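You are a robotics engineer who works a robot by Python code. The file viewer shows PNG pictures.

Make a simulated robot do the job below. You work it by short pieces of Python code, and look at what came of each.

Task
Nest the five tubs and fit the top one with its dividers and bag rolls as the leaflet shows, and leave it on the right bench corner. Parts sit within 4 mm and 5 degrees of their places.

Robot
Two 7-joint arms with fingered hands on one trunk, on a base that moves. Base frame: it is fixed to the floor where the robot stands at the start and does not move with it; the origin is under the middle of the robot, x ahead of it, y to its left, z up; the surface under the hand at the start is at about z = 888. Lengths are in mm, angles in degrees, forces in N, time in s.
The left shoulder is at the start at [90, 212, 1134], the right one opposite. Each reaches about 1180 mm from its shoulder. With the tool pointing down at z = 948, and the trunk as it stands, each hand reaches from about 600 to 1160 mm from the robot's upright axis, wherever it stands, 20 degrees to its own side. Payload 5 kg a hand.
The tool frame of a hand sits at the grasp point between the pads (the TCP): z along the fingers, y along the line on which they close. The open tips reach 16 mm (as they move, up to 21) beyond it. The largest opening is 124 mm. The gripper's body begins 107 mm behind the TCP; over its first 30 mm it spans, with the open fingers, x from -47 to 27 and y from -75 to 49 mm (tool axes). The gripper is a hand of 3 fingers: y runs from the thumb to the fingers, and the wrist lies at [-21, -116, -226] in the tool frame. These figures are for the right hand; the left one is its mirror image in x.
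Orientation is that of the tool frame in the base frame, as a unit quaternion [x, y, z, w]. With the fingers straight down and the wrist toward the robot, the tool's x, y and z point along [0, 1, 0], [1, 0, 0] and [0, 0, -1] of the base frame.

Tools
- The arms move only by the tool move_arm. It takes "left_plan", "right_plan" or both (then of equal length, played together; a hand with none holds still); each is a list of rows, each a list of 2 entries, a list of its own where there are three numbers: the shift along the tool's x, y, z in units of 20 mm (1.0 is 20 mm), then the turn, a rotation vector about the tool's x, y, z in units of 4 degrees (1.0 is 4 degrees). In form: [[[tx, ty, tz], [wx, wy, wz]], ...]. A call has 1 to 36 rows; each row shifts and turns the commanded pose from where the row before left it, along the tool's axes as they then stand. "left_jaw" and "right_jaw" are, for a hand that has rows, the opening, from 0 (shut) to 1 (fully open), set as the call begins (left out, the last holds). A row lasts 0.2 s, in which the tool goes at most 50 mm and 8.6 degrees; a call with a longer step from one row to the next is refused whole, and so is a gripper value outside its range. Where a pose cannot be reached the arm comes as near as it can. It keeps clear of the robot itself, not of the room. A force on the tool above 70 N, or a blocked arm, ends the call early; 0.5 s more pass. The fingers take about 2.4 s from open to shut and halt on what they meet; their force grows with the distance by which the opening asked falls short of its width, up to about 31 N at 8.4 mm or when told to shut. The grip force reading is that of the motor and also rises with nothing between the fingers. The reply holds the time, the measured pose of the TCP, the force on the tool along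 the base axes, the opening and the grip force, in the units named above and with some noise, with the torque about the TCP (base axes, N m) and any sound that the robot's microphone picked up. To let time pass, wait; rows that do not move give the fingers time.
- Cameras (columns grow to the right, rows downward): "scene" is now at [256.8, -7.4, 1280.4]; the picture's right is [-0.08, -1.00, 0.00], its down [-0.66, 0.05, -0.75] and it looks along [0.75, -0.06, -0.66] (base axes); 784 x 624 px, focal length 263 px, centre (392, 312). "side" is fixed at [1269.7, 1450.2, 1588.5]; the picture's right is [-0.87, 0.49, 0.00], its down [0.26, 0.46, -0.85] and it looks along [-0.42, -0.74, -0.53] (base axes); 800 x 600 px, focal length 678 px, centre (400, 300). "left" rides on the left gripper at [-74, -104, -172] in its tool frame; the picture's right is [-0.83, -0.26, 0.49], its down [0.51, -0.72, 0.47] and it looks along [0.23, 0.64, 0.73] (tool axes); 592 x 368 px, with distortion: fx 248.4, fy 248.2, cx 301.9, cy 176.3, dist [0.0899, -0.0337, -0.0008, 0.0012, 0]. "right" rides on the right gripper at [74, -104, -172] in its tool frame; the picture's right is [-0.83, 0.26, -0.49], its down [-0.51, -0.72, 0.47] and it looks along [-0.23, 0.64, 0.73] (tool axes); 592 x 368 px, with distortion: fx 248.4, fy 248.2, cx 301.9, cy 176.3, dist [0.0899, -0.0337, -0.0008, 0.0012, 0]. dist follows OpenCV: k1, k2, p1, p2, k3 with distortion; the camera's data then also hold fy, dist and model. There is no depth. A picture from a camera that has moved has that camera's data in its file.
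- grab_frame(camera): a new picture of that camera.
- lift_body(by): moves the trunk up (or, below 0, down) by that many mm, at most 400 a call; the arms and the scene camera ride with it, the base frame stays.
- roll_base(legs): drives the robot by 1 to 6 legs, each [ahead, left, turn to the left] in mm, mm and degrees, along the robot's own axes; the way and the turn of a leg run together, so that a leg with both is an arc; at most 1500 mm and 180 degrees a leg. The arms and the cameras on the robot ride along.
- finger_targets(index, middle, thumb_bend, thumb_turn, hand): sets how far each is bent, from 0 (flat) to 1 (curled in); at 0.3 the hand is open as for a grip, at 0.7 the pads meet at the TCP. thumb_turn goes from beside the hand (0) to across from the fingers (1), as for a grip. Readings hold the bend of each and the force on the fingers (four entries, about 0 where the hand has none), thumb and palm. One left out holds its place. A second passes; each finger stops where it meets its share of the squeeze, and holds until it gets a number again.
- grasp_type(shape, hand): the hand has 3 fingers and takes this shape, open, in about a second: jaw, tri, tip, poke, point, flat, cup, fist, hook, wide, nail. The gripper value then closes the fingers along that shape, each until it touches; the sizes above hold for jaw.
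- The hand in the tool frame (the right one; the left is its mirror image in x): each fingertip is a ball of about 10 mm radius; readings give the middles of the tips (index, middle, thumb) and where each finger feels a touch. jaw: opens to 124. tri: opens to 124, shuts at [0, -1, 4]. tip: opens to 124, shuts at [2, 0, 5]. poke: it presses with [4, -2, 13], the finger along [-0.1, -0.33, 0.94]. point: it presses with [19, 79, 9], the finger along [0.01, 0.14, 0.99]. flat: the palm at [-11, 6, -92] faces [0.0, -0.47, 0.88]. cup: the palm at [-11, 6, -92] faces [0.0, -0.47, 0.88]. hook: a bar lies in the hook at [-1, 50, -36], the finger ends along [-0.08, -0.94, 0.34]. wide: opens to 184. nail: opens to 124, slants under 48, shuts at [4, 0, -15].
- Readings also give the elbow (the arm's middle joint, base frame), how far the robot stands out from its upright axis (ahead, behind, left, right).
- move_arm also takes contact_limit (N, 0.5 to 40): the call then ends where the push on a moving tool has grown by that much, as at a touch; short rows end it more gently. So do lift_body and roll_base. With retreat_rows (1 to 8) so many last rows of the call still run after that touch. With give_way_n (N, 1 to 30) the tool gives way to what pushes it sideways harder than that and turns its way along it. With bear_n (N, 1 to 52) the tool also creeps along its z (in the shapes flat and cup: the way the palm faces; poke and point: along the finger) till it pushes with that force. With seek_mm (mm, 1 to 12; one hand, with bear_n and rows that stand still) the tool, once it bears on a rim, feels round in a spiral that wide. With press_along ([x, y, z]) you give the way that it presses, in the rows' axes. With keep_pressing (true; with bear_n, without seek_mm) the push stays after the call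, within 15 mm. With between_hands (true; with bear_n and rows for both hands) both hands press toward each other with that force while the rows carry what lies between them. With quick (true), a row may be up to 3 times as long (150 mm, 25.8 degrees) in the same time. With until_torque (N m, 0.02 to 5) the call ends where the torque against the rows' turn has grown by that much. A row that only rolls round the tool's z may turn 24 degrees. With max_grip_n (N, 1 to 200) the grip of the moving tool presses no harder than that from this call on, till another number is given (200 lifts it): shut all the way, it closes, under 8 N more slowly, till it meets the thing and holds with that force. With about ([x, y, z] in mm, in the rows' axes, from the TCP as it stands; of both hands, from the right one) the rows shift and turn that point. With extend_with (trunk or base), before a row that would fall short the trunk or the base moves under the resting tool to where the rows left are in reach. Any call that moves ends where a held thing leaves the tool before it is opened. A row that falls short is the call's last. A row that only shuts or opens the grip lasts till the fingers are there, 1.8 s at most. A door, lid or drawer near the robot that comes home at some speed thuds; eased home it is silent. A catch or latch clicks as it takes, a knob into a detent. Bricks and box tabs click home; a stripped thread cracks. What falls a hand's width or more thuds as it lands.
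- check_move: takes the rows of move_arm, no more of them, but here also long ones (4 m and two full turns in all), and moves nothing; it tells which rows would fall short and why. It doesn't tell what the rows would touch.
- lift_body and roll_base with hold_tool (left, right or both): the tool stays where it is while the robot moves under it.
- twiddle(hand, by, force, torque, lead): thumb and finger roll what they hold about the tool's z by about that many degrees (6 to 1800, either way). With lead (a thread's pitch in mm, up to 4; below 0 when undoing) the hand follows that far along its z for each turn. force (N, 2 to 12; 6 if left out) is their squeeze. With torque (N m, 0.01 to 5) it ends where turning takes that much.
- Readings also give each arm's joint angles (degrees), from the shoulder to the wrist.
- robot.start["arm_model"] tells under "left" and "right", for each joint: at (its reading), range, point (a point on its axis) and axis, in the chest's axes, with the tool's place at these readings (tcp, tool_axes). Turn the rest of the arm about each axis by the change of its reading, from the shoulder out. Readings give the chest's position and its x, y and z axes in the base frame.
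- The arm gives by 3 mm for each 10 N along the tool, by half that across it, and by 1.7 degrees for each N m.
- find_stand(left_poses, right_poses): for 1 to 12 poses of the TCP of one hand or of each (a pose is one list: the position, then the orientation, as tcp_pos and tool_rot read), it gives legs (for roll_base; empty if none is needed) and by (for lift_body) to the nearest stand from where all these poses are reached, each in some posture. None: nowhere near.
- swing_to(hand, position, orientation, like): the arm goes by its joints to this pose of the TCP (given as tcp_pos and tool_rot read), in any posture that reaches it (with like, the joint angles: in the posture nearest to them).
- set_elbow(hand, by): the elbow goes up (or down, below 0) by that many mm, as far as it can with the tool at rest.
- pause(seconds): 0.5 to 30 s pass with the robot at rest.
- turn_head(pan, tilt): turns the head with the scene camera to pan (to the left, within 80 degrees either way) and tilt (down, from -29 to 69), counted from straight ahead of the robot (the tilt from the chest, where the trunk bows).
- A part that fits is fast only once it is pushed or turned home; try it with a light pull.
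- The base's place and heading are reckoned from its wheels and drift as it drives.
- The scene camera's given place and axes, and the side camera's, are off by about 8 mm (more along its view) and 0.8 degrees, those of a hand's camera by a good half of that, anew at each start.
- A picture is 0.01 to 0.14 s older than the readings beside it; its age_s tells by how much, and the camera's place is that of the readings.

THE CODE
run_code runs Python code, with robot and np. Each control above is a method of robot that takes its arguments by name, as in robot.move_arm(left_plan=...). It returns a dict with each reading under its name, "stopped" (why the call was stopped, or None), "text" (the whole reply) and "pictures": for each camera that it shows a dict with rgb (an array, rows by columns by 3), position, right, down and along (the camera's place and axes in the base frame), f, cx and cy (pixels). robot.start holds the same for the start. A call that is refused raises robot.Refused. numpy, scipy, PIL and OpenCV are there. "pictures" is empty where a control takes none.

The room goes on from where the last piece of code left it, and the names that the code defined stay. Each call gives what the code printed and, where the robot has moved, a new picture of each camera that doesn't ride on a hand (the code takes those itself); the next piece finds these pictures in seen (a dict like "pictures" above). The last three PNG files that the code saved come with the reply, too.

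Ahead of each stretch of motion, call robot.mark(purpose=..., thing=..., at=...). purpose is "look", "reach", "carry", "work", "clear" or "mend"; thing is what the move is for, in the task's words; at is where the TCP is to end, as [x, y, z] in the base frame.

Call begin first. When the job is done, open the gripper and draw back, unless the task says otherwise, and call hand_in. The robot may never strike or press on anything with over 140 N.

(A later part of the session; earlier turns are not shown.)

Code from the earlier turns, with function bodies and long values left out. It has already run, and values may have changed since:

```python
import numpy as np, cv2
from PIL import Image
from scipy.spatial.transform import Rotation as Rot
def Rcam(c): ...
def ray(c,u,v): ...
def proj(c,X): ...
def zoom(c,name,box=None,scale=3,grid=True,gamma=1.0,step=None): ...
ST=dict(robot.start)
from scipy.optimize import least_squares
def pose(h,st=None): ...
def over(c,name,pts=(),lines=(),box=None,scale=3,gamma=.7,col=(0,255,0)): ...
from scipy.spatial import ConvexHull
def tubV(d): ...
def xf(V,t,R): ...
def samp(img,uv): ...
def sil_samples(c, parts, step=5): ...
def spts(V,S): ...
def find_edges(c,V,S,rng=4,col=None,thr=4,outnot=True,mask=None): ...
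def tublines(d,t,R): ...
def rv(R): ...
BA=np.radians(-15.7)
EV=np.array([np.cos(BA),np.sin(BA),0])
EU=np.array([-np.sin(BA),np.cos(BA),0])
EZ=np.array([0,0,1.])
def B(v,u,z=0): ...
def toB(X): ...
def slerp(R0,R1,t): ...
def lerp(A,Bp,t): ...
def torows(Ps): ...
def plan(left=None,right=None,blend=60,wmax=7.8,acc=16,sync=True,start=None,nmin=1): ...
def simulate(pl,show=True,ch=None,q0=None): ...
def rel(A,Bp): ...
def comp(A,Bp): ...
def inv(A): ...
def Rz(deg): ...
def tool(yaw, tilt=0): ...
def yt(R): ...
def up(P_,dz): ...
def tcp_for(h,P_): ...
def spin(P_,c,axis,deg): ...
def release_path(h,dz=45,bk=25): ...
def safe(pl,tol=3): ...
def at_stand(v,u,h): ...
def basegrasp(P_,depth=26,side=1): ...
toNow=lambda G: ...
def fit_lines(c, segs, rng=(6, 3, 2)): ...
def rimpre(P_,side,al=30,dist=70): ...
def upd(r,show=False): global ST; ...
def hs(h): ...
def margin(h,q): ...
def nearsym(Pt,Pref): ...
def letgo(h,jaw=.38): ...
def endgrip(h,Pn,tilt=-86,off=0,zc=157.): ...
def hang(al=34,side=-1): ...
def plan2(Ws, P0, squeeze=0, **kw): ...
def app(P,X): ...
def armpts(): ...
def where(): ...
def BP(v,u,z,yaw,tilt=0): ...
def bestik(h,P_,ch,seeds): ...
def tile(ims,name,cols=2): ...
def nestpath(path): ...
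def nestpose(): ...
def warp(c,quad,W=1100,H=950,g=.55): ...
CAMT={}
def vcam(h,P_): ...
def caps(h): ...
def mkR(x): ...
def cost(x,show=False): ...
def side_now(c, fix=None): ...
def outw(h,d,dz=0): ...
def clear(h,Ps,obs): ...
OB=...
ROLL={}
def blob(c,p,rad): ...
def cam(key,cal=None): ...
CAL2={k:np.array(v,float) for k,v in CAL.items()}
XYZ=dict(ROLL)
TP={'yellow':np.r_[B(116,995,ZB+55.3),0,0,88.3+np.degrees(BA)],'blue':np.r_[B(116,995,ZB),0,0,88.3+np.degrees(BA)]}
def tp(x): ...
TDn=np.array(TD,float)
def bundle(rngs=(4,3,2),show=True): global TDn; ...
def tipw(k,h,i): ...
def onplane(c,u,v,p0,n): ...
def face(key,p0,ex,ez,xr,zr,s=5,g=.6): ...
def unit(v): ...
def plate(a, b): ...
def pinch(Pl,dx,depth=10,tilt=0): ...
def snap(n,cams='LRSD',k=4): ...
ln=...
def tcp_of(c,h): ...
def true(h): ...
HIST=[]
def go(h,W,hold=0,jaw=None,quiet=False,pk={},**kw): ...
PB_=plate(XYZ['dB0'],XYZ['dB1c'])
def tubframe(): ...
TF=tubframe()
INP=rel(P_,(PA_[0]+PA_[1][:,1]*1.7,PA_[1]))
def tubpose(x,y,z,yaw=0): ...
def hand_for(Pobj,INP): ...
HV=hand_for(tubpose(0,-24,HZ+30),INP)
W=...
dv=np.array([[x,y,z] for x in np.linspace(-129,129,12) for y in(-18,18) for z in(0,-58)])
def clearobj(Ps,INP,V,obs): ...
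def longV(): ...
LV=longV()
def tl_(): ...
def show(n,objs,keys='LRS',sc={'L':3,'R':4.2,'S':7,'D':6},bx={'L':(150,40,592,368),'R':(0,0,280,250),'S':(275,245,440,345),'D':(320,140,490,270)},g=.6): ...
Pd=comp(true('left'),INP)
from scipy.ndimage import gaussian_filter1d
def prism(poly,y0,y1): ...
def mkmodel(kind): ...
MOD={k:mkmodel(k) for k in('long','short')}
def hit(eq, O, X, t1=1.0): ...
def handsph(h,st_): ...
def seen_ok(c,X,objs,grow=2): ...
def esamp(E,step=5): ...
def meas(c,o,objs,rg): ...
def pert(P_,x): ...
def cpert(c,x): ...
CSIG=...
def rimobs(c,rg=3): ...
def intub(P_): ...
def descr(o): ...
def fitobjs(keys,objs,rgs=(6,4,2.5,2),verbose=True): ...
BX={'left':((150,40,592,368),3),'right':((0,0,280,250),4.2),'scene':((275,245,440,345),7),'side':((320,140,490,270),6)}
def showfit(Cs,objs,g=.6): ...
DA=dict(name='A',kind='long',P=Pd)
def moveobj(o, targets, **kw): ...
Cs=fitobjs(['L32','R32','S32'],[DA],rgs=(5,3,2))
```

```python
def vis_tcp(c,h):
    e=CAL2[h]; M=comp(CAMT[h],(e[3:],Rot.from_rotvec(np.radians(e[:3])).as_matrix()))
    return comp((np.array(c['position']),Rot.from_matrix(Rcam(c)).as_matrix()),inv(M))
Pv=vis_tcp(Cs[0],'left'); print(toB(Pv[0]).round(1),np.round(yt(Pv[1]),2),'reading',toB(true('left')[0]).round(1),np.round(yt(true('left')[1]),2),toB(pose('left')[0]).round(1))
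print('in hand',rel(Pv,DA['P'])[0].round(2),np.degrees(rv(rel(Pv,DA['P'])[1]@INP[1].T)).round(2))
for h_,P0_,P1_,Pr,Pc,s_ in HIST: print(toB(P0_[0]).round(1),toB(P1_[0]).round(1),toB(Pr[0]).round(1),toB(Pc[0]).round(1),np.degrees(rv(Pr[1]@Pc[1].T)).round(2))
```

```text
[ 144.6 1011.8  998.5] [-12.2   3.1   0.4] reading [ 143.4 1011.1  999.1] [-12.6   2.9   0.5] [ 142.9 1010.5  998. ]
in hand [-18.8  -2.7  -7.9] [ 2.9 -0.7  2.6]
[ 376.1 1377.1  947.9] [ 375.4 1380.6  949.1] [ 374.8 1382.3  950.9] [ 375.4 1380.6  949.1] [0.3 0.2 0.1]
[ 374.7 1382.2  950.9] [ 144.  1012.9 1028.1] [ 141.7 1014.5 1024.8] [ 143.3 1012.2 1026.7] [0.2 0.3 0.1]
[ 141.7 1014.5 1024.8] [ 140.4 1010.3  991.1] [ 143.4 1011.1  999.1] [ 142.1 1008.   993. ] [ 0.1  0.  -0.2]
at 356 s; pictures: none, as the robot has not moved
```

```python
EST={'left':(Pv[0]*.7+true('left')[0]*.3,slerp(Pv[1],true('left')[1],.5)),'right':true('right')}; HIST=[]
def go(h,W,hold=0,pre=0,jaw=None,quiet=False,pk={},**kw):
    P0=EST[h]; pl=plan(**{h:W},start={h:P0},**pk) if W else {h:[P0]}
    if len(pl[h])>6: safe(pl)
    if jaw is not None: kw[h+'_jaw']=jaw/(184 if ST[h+'_shape']=='wide' else 124)
    Z=[[[0,0,0],[0,0,0]]]; rows=Z*pre+torows(pl[h])+Z*hold; n=len(rows); k=int(np.ceil(n/36)); m=int(np.ceil(n/k))
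    for i in range(0,n,m):
        r=upd(robot.move_arm(**{h+'_plan':rows[i:i+m]},**kw))
        ex=[l for l in r['text'].split('\n') if not any(l.startswith(s) for s in('clock','left_','right_','trunk','robot x','stands','chest','head pan','left joints','right joints','stopped in'))]
        if ex: print('|',' '.join(ex))
        if r['stopped']: break
    P1=true(h); RB=Rz(-np.degrees(BA)); EST[h]=pl[h][-1]
    if r['stopped']:
        D=[lerp(a,b,t) for a,b in zip(pl[h][:-1],pl[h][1:]) for t in np.linspace(0,1,40)] or pl[h]; pm=(P1[0]+pose(h)[0])/2
        EST[h]=min(D,key=lambda p:np.linalg.norm(p[0]-pm))
    HIST.append((h,EST[h],P1,pose(h),r['stopped']))
    if not quiet: print(h,n,'rows, est',toB(EST[h][0]).round(1),'read-est',(RB@(P1[0]-EST[h][0])).round(1),(RB@(pose(h)[0]-EST[h][0])).round(1),np.degrees(RB@rv(P1[1]@EST[h][1].T)).round(2),'F',(RB@ST[h+'_wrist_force']).round(1),'w',ST[h+'_grip_width'],'g',ST[h+'_grip_force'])
    return r
def moveobj(o,targets,**kw):
    I=rel(EST['left'],o['P']); W=[(*comp(P_,inv(I)),v) for P_,v in targets]
    r=go('left',W,**kw); o['P']=comp(EST['left'],I); return r
def pinch(Pl,dx,depth=11,tilt=0,dyaw=0):
    n=-Pl[1][:,1]; yaw=np.degrees(np.arctan2(n[1],n[0]))+dyaw; R=tool(yaw,tilt)
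    return Pl[0]+Pl[1][:,0]*dx-EZ*depth-R@[0,-1.,4.4],R
gap=(XYZ['B2']+XYZ['B3'])/2; dB=(gap-PB_[0])@PB_[1][:,0]; GB=pinch(PB_,dB,depth=11,tilt=-2,dyaw=1); print(dB,toB(GB[0]))
E0=EST['left']; HB=(GB[0]+EZ*85,GB[1])
robot.mark(purpose='clear',thing='long divider',at=(E0[0]+EZ*25).round().tolist())
r=go('left',[(E0[0]+EZ*25,E0[1],14)],pre=2,jaw=14)
robot.mark(purpose='reach',thing='long divider',at=HB[0].round().tolist())
r=go('left',[(E0[0]+EZ*130,E0[1],46,45),(B(235,1200,1135),slerp(E0[1],GB[1],.5)),(GB[0]+EZ*150,GB[1],46,45),HB],hold=1)
snap(33)
over(cam('L33'),'a.png',lines=ln[1:],pts=[XYZ[n] for n in ROLL],scale=2.4,gamma=.55)
over(cam('D33'),'b.png',lines=ln[1:],pts=[app(EST['left'],t) for t in ST['left_fingertips']],box=(250,240,420,440),scale=5.5,gamma=.55)
DA['sig']=[3,3,2,3,2,2]; Cs=fitobjs(['R33','S33'],[DA],rgs=(4,2.5,2))
```

```text
19.14639211256148 [ 327.3 1379.8  949. ]
left 5 rows, est [ 144.2 1011.6 1023.7] read-est [-1.1 -1.3  1.7] [-0.7 -0.6  1.3] [-0.   0.2 -0.2] F [-0.4 -0.6  0.2] w 12.9 g 0.1
left 16 rows, est [ 327.3 1379.8 1034. ] read-est [-1.5  1.7  1.6] [-1.6  0.1  1.7] [-0.   0.1  0.1] F [ 0.9  1.  -0.7] w 12.9 g 0.0
[('R33', 'A', [31, 26, 0], 0.16), ('S33', 'A', [38, 52, 15], 0.2)]
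cams [('R33', 56, [0.17, -0.39, 0.22, -0.01, -0.07, -0.02]), ('S33', 91, [-0.21, 0.05, 0.25, 0.0, -0.01, -0.0])]
A: xyz [0.47, -23.41, 62.96] yaw -0.29 slope -0.37 lean(x,y) [0.38, 0.63] sd [0.47, 0.23, 0.54, 0.22, 0.36, 0.14]
at 362 s; pictures: scene, side, a.png, b.png
```

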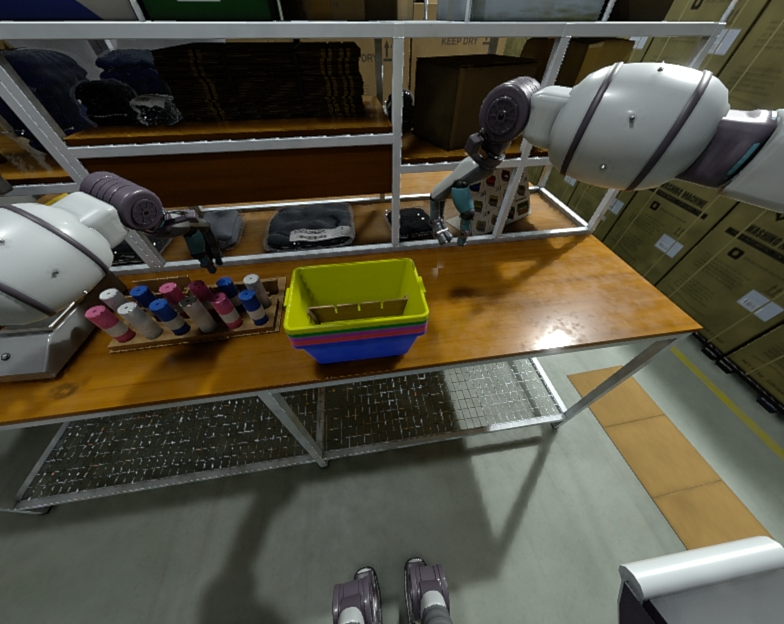

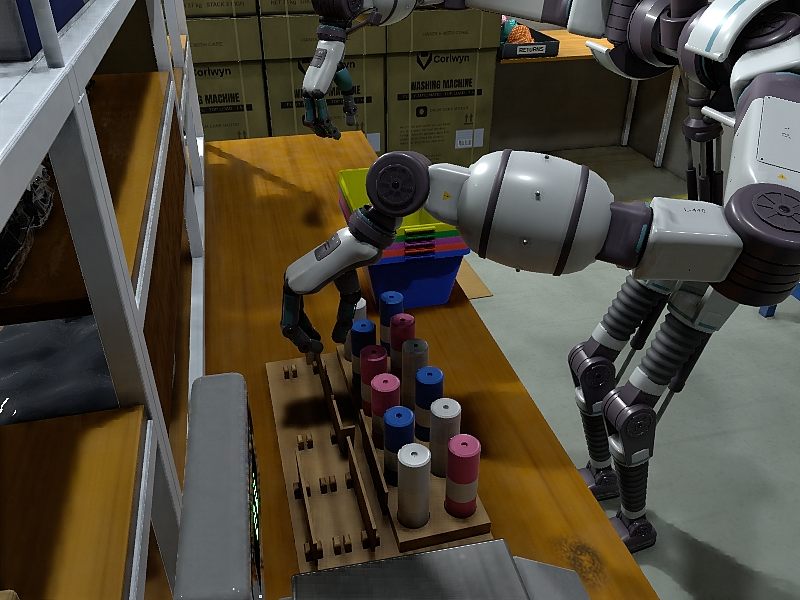

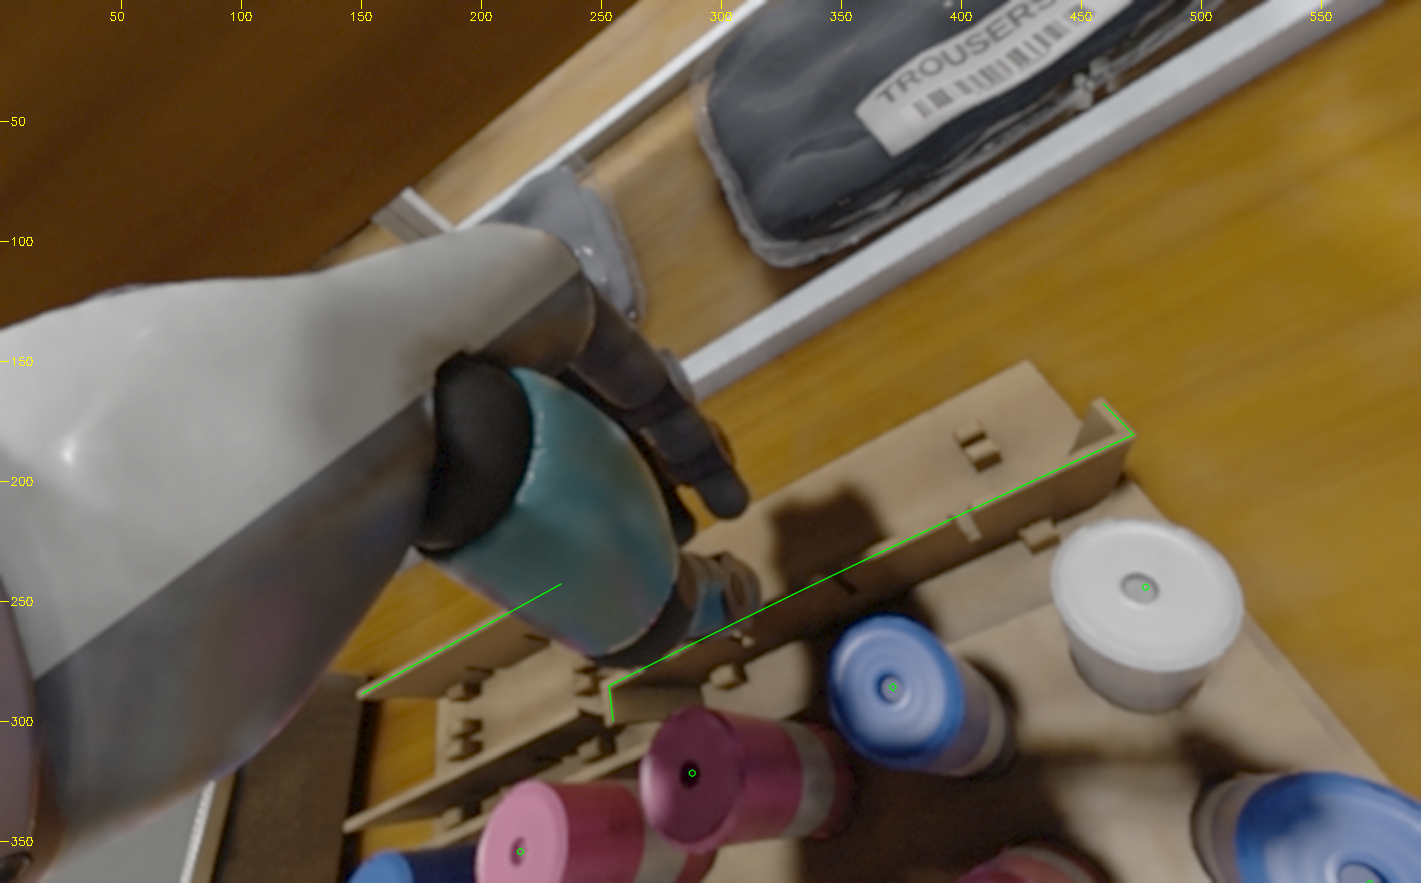

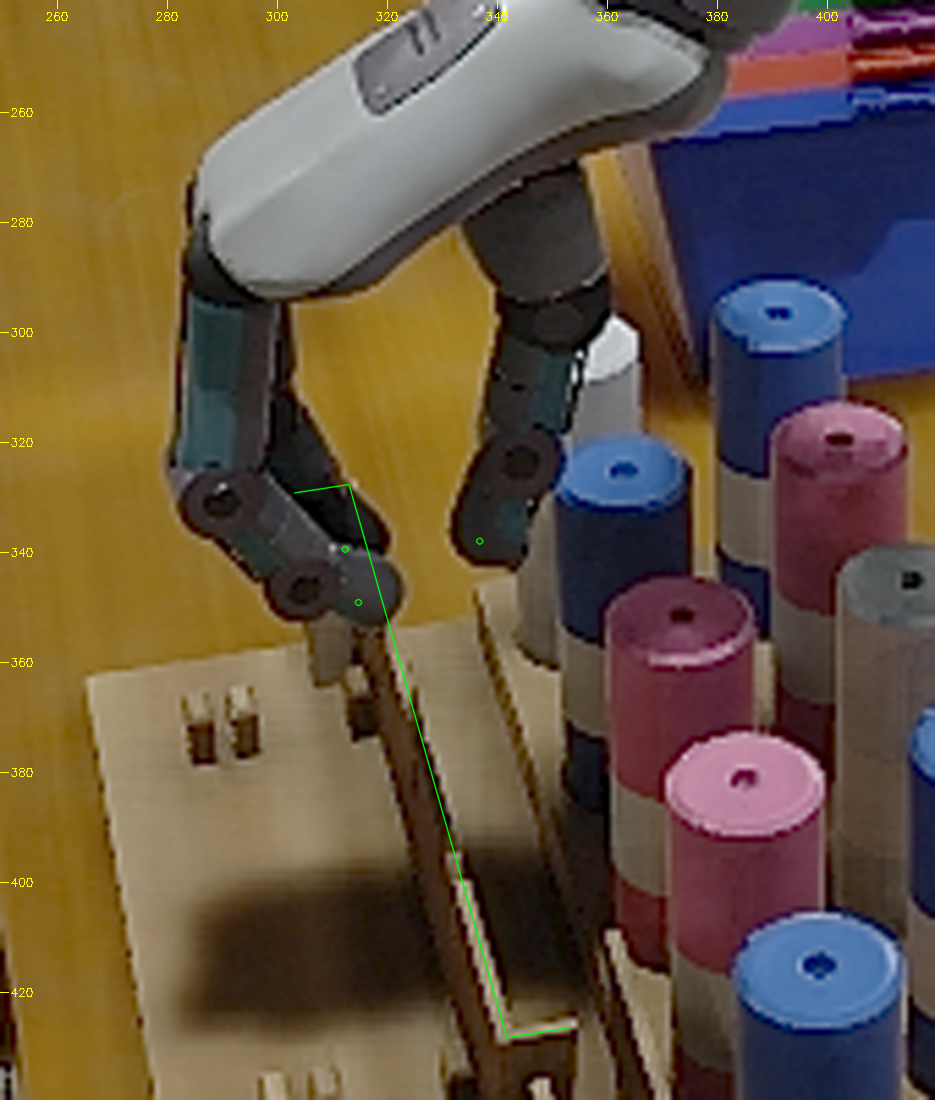

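```python
def nudge(d): EST['left']=(EST['left'][0]+EV*d[0]+EU*d[1]+EZ*d[2],EST['left'][1])
nudge([-1,.5,1.4])
def sph_at(P_,w):
    st_=dict(ST); st_['left_tcp_pos']=P_[0]; st_['left_tool_rot']=Rot.from_matrix(P_[1]).as_quat(); st_['left_fingertips']=[[-8.2,w/2+9.7,4.6],[15.4,w/2+9.7,4.6],[0,-w/2-11,3.8]]
    return handsph('left',st_)
def rollclear(P_,w,rolls,top=1022):
    C,rr=sph_at(P_,w); out={}
    for n,X in rolls.items():
        d=np.hypot(np.maximum(np.linalg.norm(C[:,:2]-X[:2],axis=1)-20,0),np.maximum(C[:,2]-X[2],0))-rr
        if d.min()<20: out[n]=round(float(d.min()),1)
    return out
TRAY={n:XYZ[n] for n in ROLL}
print(rollclear(GB,14,TRAY))
robot.mark(purpose='reach',thing='long divider',at=GB[0].round().tolist())
r=go('left',[(GB[0]+EZ*25,GB[1],30),(*GB,10)])
if not r['stopped'] and np.linalg.norm(ST['left_wrist_force'])<2.5:
    r=go('left',[],hold=4,jaw=0,max_grip_n=12)
hs('left'); snap(34,'LD')
over(cam('L34'),'a.png',lines=ln[1:],pts=[XYZ[n] for n in ROLL],scale=2.4,gamma=.55)
over(cam('D34'),'b.png',lines=ln[1:],pts=[app(EST['left'],t) for t in ST['left_fingertips']],box=(270,290,420,450),scale=6,gamma=.5)
```

```text
{'B2': 6.6, 'B3': 7.6}
left 6 rows, est [ 327.3 1379.8  949. ] read-est [-1.7  0.3 -1.6] [-2.2  1.6 -1.4] [ 0.1  0.1 -0.1] F [-1.1  0.4 -0.2] w 12.9 g 0.1
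left 4 rows, est [ 327.3 1379.8  949. ] read-est [-1.4  0.3 -1.7] [-2.   1.7 -1.5] [0.1 0.1 0. ] F [ 0.8  0.3 -0.1] w 0.0 g 12.2
left w 0.0 g 12.2 ff [9.9, 3.6, 0.0, 0.0, 11.8, 0.0] tips [[-9.7, 8.7, 5.7], [15.5, 9.3, 5.7], [-0.9, -10.8, 3.7]] touch [[-9.0, 0.4, 6.3], [16.2, 1.6, 5.8], [-0.2, -3.3, 3.0]] F [0.8, 0.1, -0.1] M [-0.01, -0.06, 0.01]
at 365 s; pictures: scene, side, a.png, b.png
```

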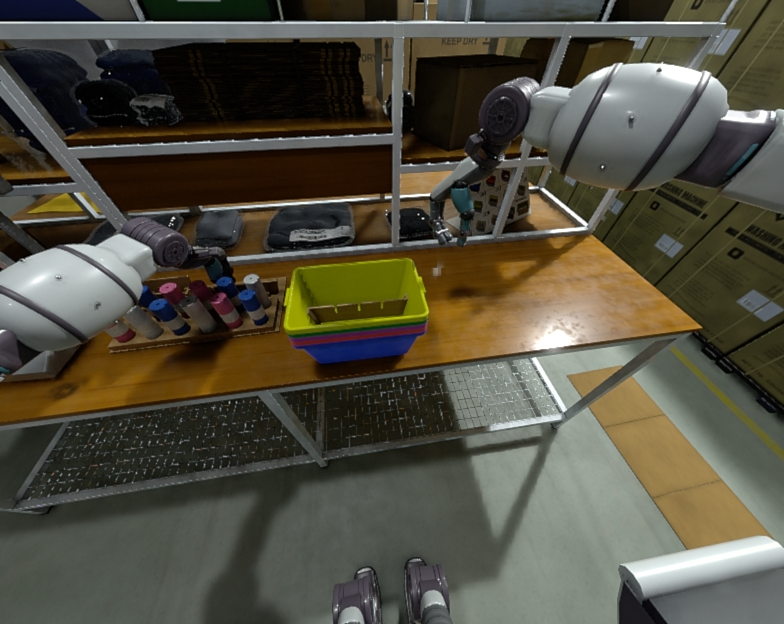

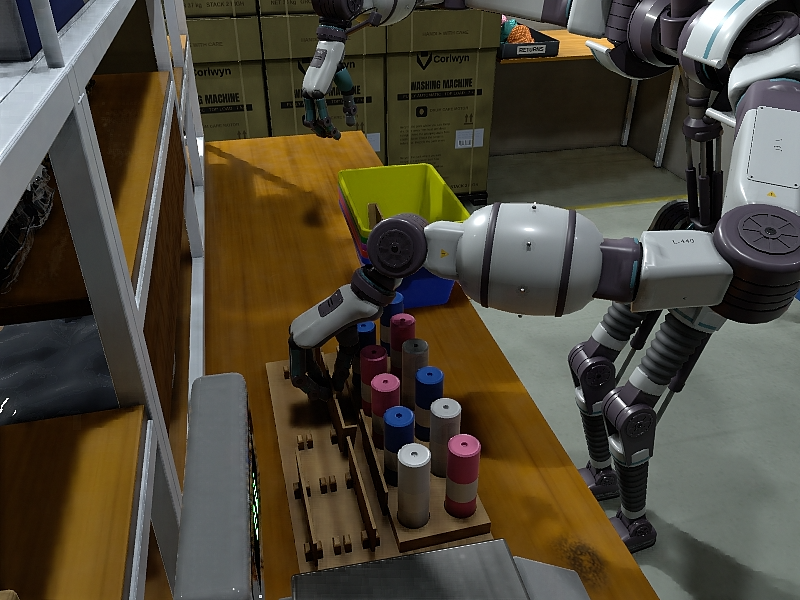

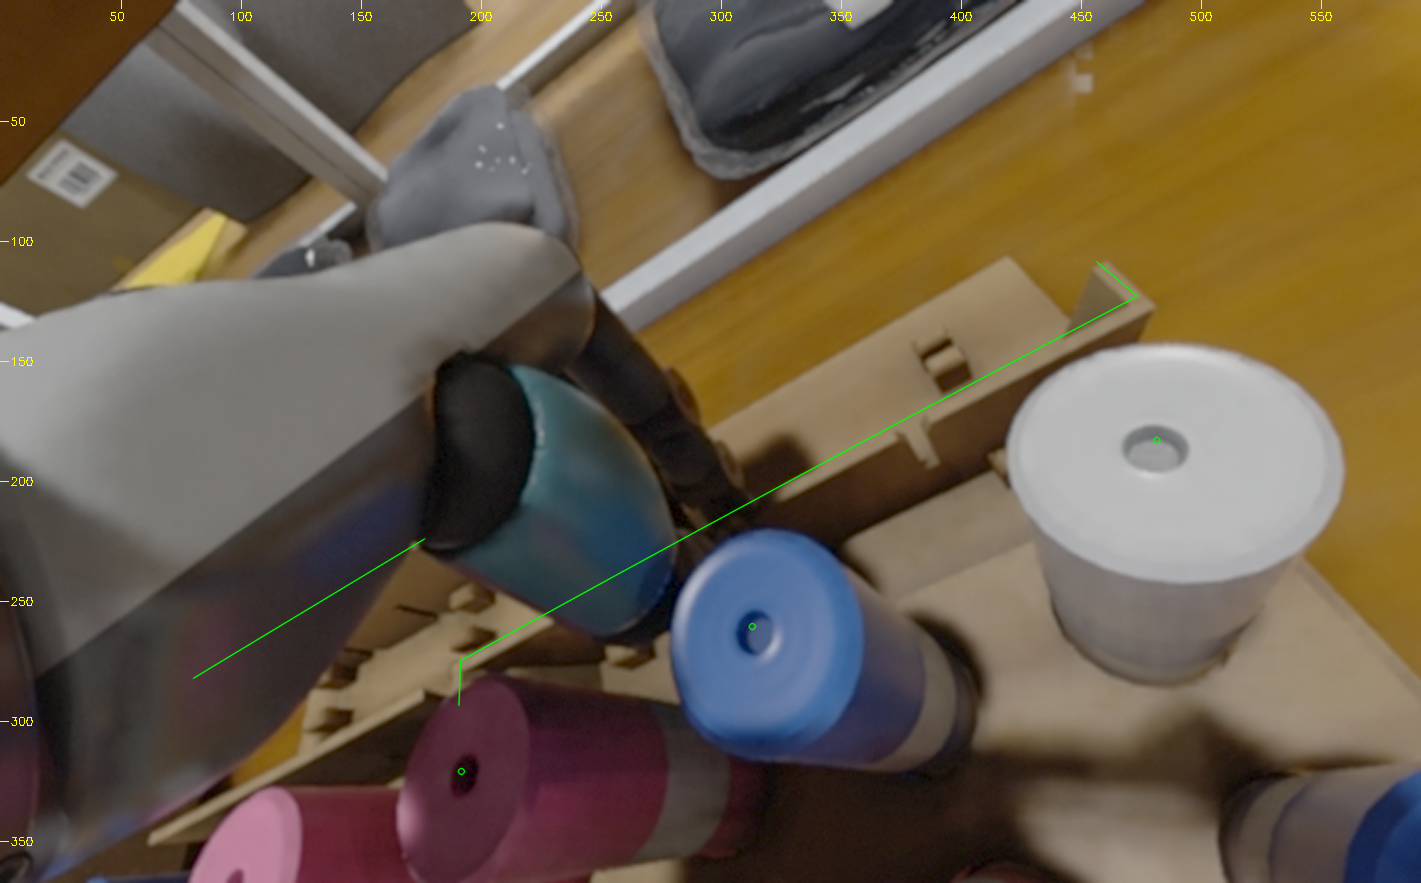

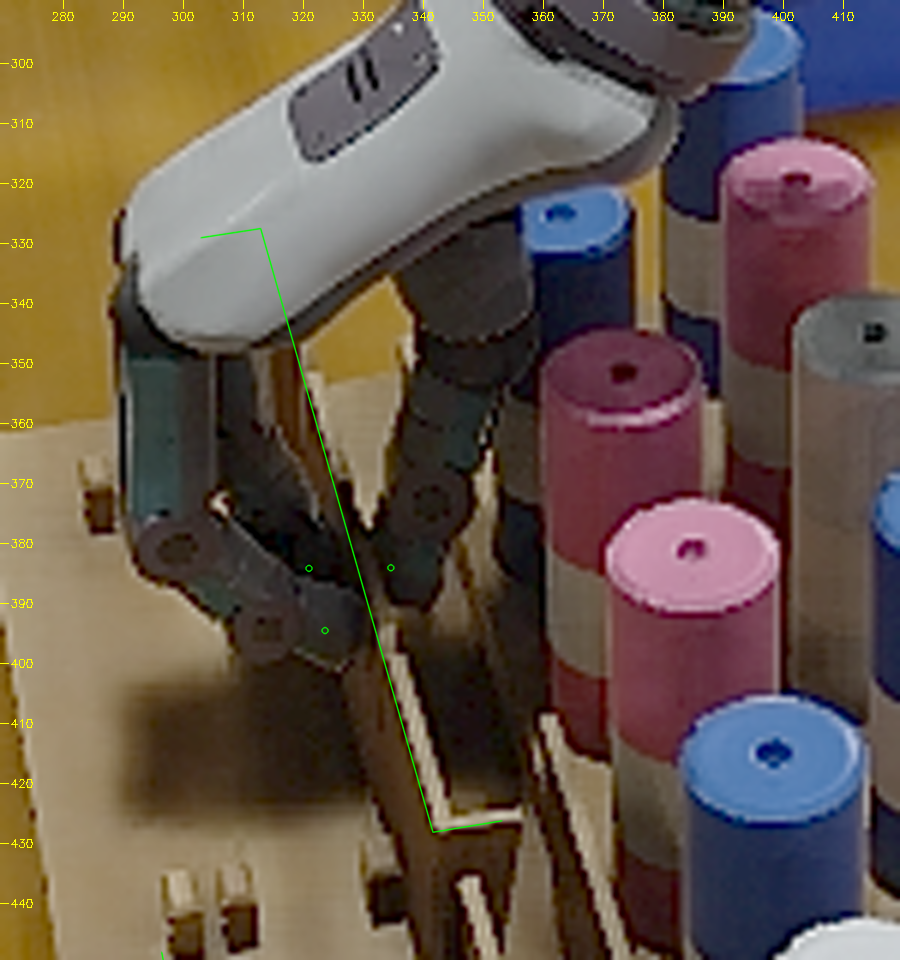

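```python
nudge([-1,.3,0])
INA=rel(Pv,comp(TF,(np.array([.6,-23.97,63.1]),Rot.from_euler('xyz',[-.42,.48,-.33],degrees=True).as_matrix())))
INB=(np.array([-19.6,-2.7,-7.]),INA[1]); HZ=63.
P_=EST['left']; HV=hand_for(tubpose(0,24,HZ+30),INB); print(toB(HV[0]),yt(HV[1]))
W=[(P_[0]+EZ*25,P_[1],12),(P_[0]+EZ*190,P_[1],46,60),(B(240,1230,1168),slerp(P_[1],HV[1],.5)),(np.r_[HV[0][:2],1168],HV[1],46,45),(*HV,30)]
pl=plan(left=W,start={'left':P_}); simulate(pl); print(clearobj(pl['left'],INB,dv,{k:OB[k] for k in('nest','rolls')}))
robot.mark(purpose='carry',thing='long divider',at=HV[0].round().tolist())
r=go('left',W,hold=1); hs('left'); snap(35,'LRS')
DB=dict(name='B',kind='long',P=comp(EST['left'],INB)); DA['sig']=[.5,.5,.5,.3,.3,.2]
Cs=fitobjs(['L35','R35','S35'],[DA,DB],rgs=(7,5,3,2)); showfit(Cs,[DA,DB])
```

```text
[  96.4 1013.  1029.5] (np.float64(-11.9), np.float64(2.7), np.float64(0.9))
left 20 rows err [0. 0.] q end [ 96.  38. -93. 127.  39. -90.  93.] margin [ 70.  61.  54.  15. 105.  17.  79.] elbow [ 572.  895. 1278.]
{'nest': [112, 112, 112, 112, 112, 108, 83, 53, 40, 37, 39, 38, 38, 38, 38, 26, 0, 0, 0, 0, 0], 'rolls': [18, 18, 18, 18, 18, 38, 66, 77, 82, 88, 92, 92, 94, 108, 135, 157, 152, 146, 144, 144, 144]}
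left 21 rows, est [  96.4 1013.  1029.5] read-est [ 0.9 -0.7 -1.4] [-0.2 -0.9 -0.9] [-0.1  0.3  0. ] F [-0.2  0.5 -0.2] w 0.0 g 11.7
left w 0.0 g 11.7 ff [8.0, 4.0, 0.1, 0.0, 12.0, 0.0] tips [[-8.4, 6.8, 5.7], [15.5, 9.3, 5.7], [0.4, -10.3, 2.5]] touch [[-9.3, -0.5, 4.7], [16.1, 2.2, 5.6], [-1.6, -3.3, 3.9]] F [-0.1, 0.5, -0.2] M [0.0, 0.01, -0.01]
[('L35', 'A', [21, 7, 10], 0.1), ('L35', 'B', [19, 33, 4], 0.15), ('R35', 'A', [13, 31, 0], 0.17), ('R35', 'B', [15, 24, 0], 0.3), ('S35', 'A', [22, 0, 3], 0.15), ('S35', 'B', [23, 8, 4], 0.2)]
cams [('L35', 54, [-0.59, -1.71, 1.05, -0.14, -0.16, -0.18]), ('R35', 58, [-0.09, -0.23, 0.2, 0.01, -0.01, -0.01]), ('S35', 65, [0.09, -0.01, 0.41, -0.0, 0.01, -0.01])]
A: xyz [-0.26, -23.5, 63.26] yaw -0.39 slope -0.38 lean(x,y) [0.39, 0.86] sd [0.29, 0.23, 0.38, 0.24, 0.22, 0.13]
B: xyz [0.42, 21.76, 94.64] yaw 0.25 slope 0.54 lean(x,y) [-0.54, 0.49] sd [0.3, 0.29, 0.39, 0.25, 0.23, 0.11]
at 370 s; pictures: scene, side, a.png, b.png, c.png
```

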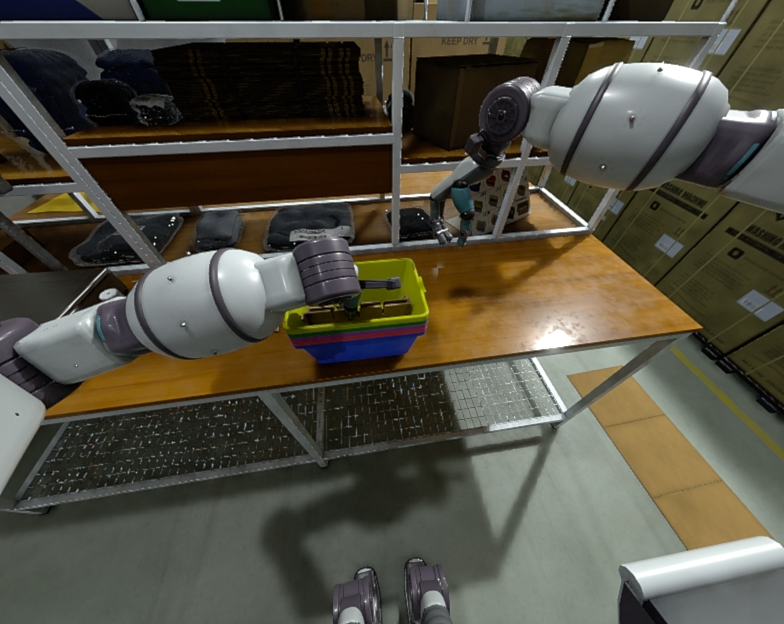

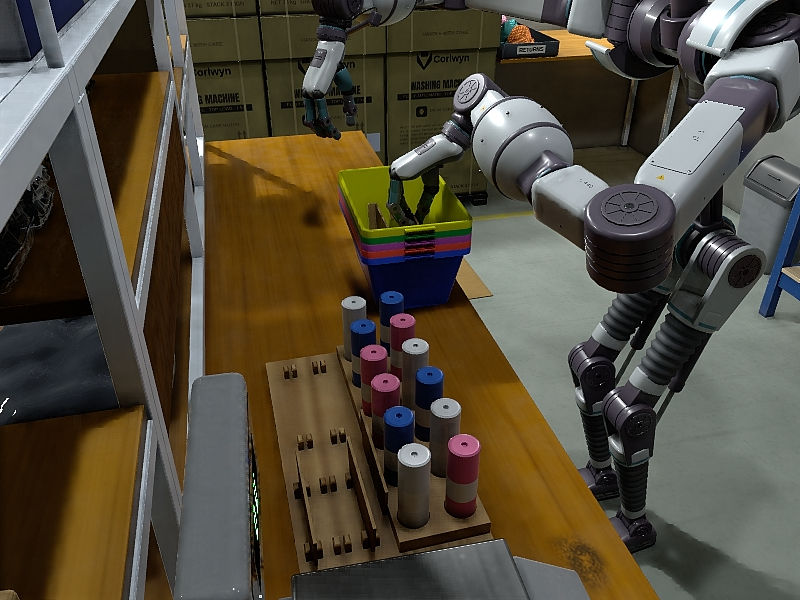

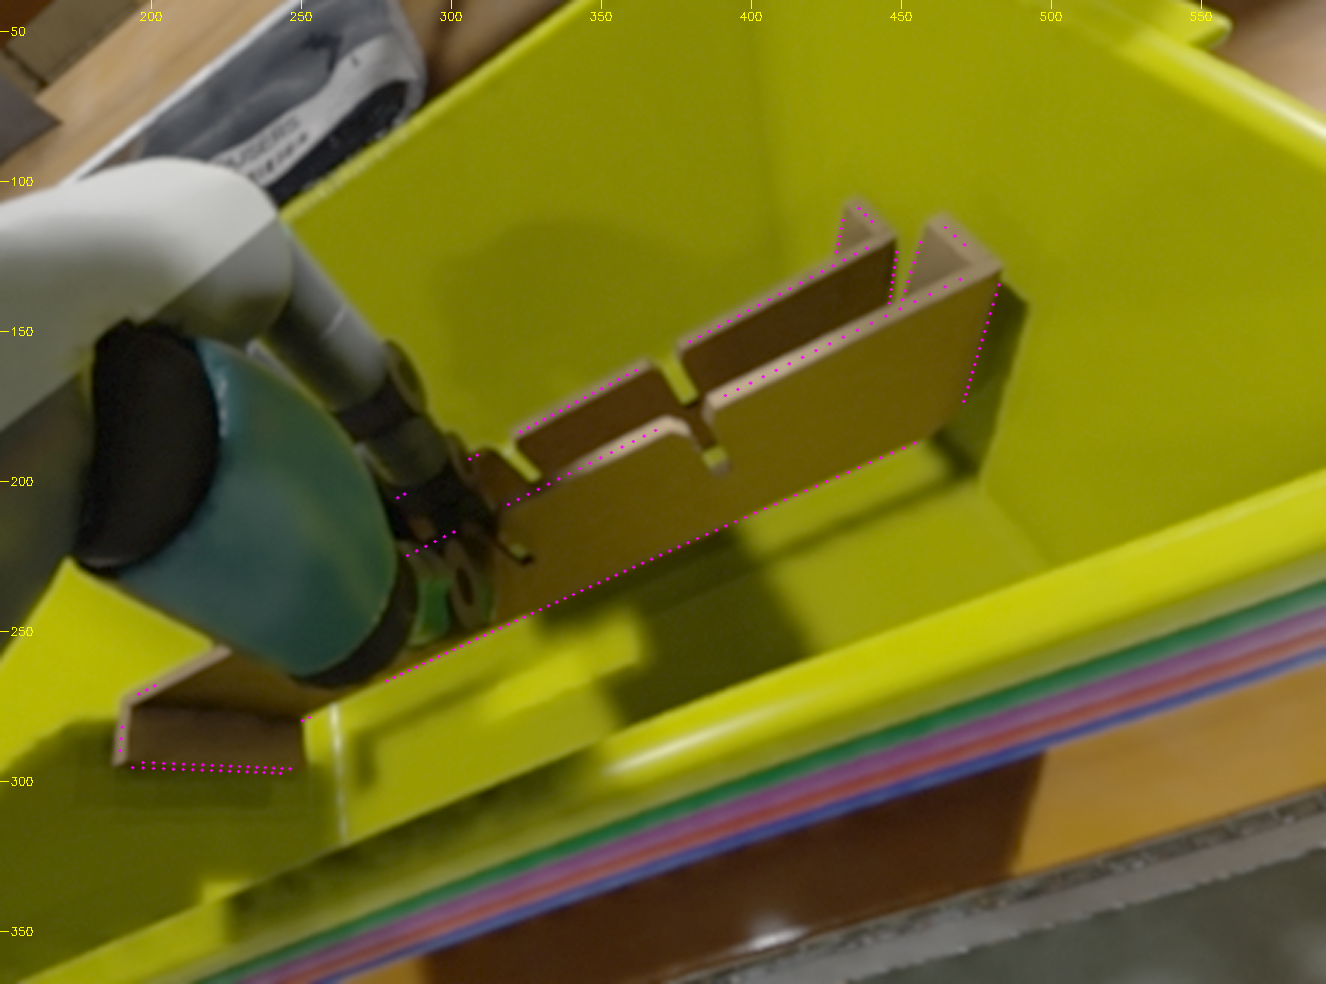

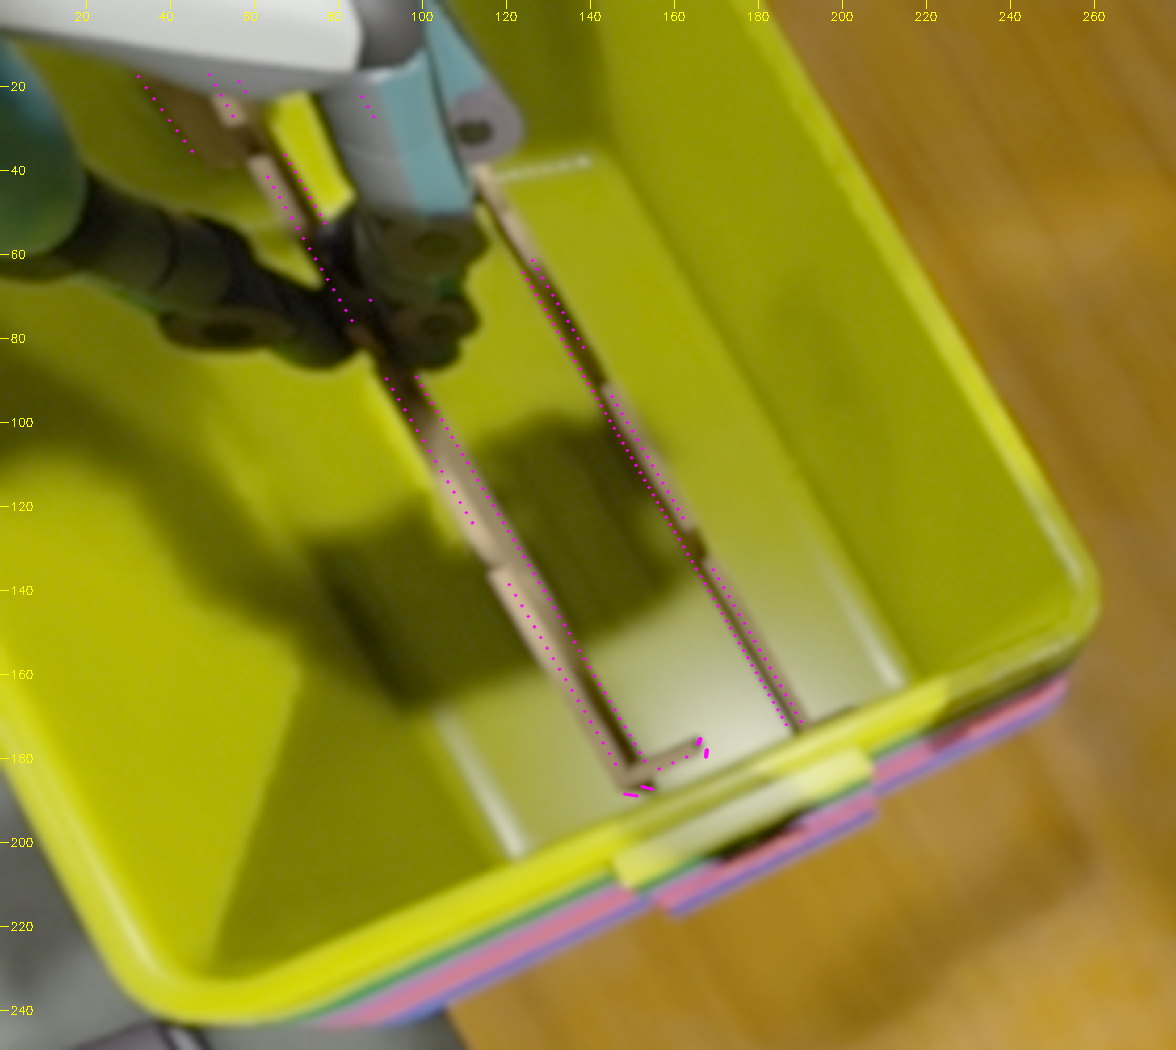

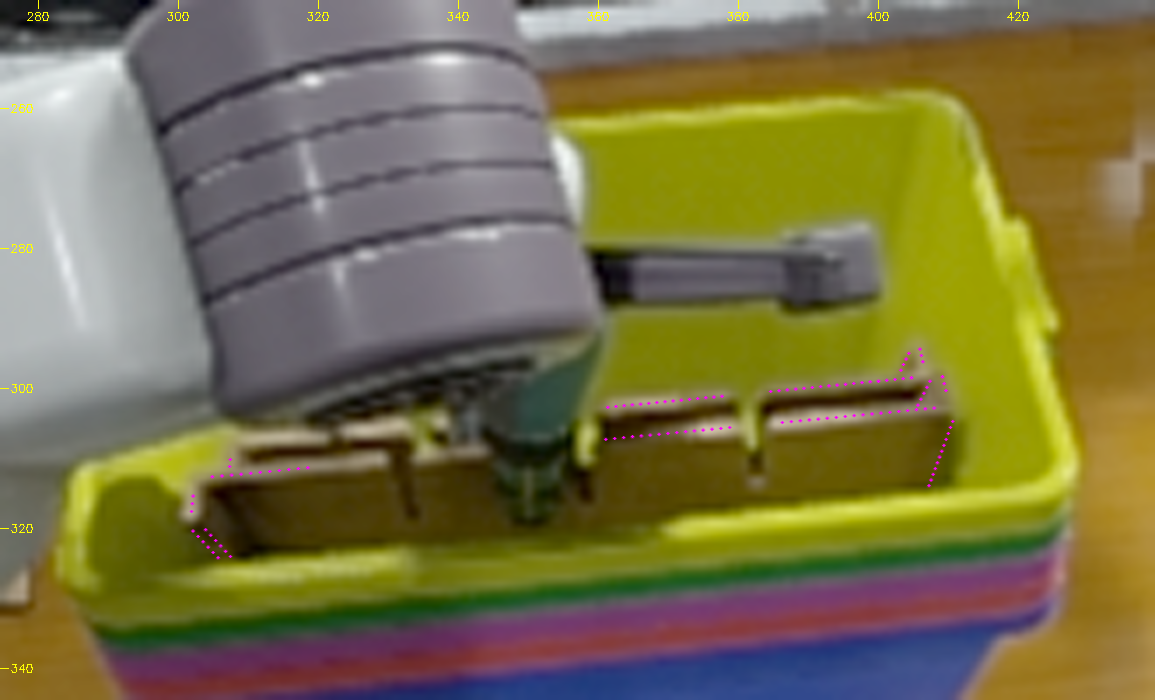

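```python
def tubpose(x,y,z,yaw=0,slope=0,ly=0): return comp(TF,(np.array([x,y,z],float),Rot.from_euler('xyz',[-ly,-slope,yaw],degrees=True).as_matrix()))
robot.mark(purpose='carry',thing='long divider',at=(EST['left'][0]-EZ*31).round().tolist())
kw=dict(yaw=-.25,slope=-.2,ly=.3)
r=moveobj(DB,[(tubpose(0,24.2,74,**kw),6),(tubpose(0,24.2,67,**kw),4),(tubpose(0,24.2,60,**kw),1.5)],contact_limit=2.5,pk=dict(blend=4)); hs('left'); print(descr(DB))
snap(36,'LRS'); DB['sig']=[3,3,3,2,2,2]; Cs=fitobjs(['L36','R36','S36'],[DA,DB],rgs=(4,3,2)); showfit(Cs[:2],[DA,DB])
```

```text
STOPPED stopped in row 10 (left hand): the force on the tool changed by as much as was asked; the commanded pose now lies on the row's line, as far along as the tool got
left 10 rows, est [  94.1 1012.5  996.9] read-est [-0.4 -0.7 -0.1] [-0.7 -1.   0.1] [0.2 0.2 0. ] F [ 0.4  0.1 -0.2] w 0.0 g 12.2
left w 0.0 g 12.2 ff [8.7, 4.0, 0.1, 0.0, 12.5, 0.1] tips [[-8.4, 6.8, 5.7], [15.5, 9.3, 5.7], [-1.4, -11.2, 2.9]] touch [[-9.4, 0.8, 5.9], [15.7, 2.0, 5.6], [-0.9, -2.8, 4.4]] F [0.4, 0.0, -0.2] M [0.01, 0.04, 0.01]
B: xyz [-0.0, 24.2, 62.33] yaw -0.25 slope -0.20 lean(x,y) [0.2, 0.3]
[('L36', 'A', [21, 33, 10], 0.19), ('L36', 'B', [24, 32, 5], 0.18), ('R36', 'A', [15, 22, 0], 0.26), ('R36', 'B', [21, 25, 0], 0.36), ('S36', 'A', [3, 9, 5], 0.21), ('S36', 'B', [20, 0, 0], 0.14)]
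cams [('L36', 30, [-0.94, -0.66, 1.63, 0.11, -0.04, -0.05]), ('R36', 57, [-0.09, -0.2, 0.3, 0.0, 0.0, -0.02]), ('S36', 65, [0.06, 0.06, 0.06, -0.02, 0.01, 0.0])]
A: xyz [-0.08, -23.52, 63.46] yaw -0.38 slope -0.18 lean(x,y) [0.19, 0.63] sd [0.44, 0.21, 0.33, 0.2, 0.25, 0.14]
B: xyz [-1.54, 24.81, 62.62] yaw 0.17 slope 0.57 lean(x,y) [-0.57, -0.44] sd [0.51, 0.23, 0.34, 0.21, 0.2, 0.11]
at 372 s; pictures: scene, side, a.png, b.png
```

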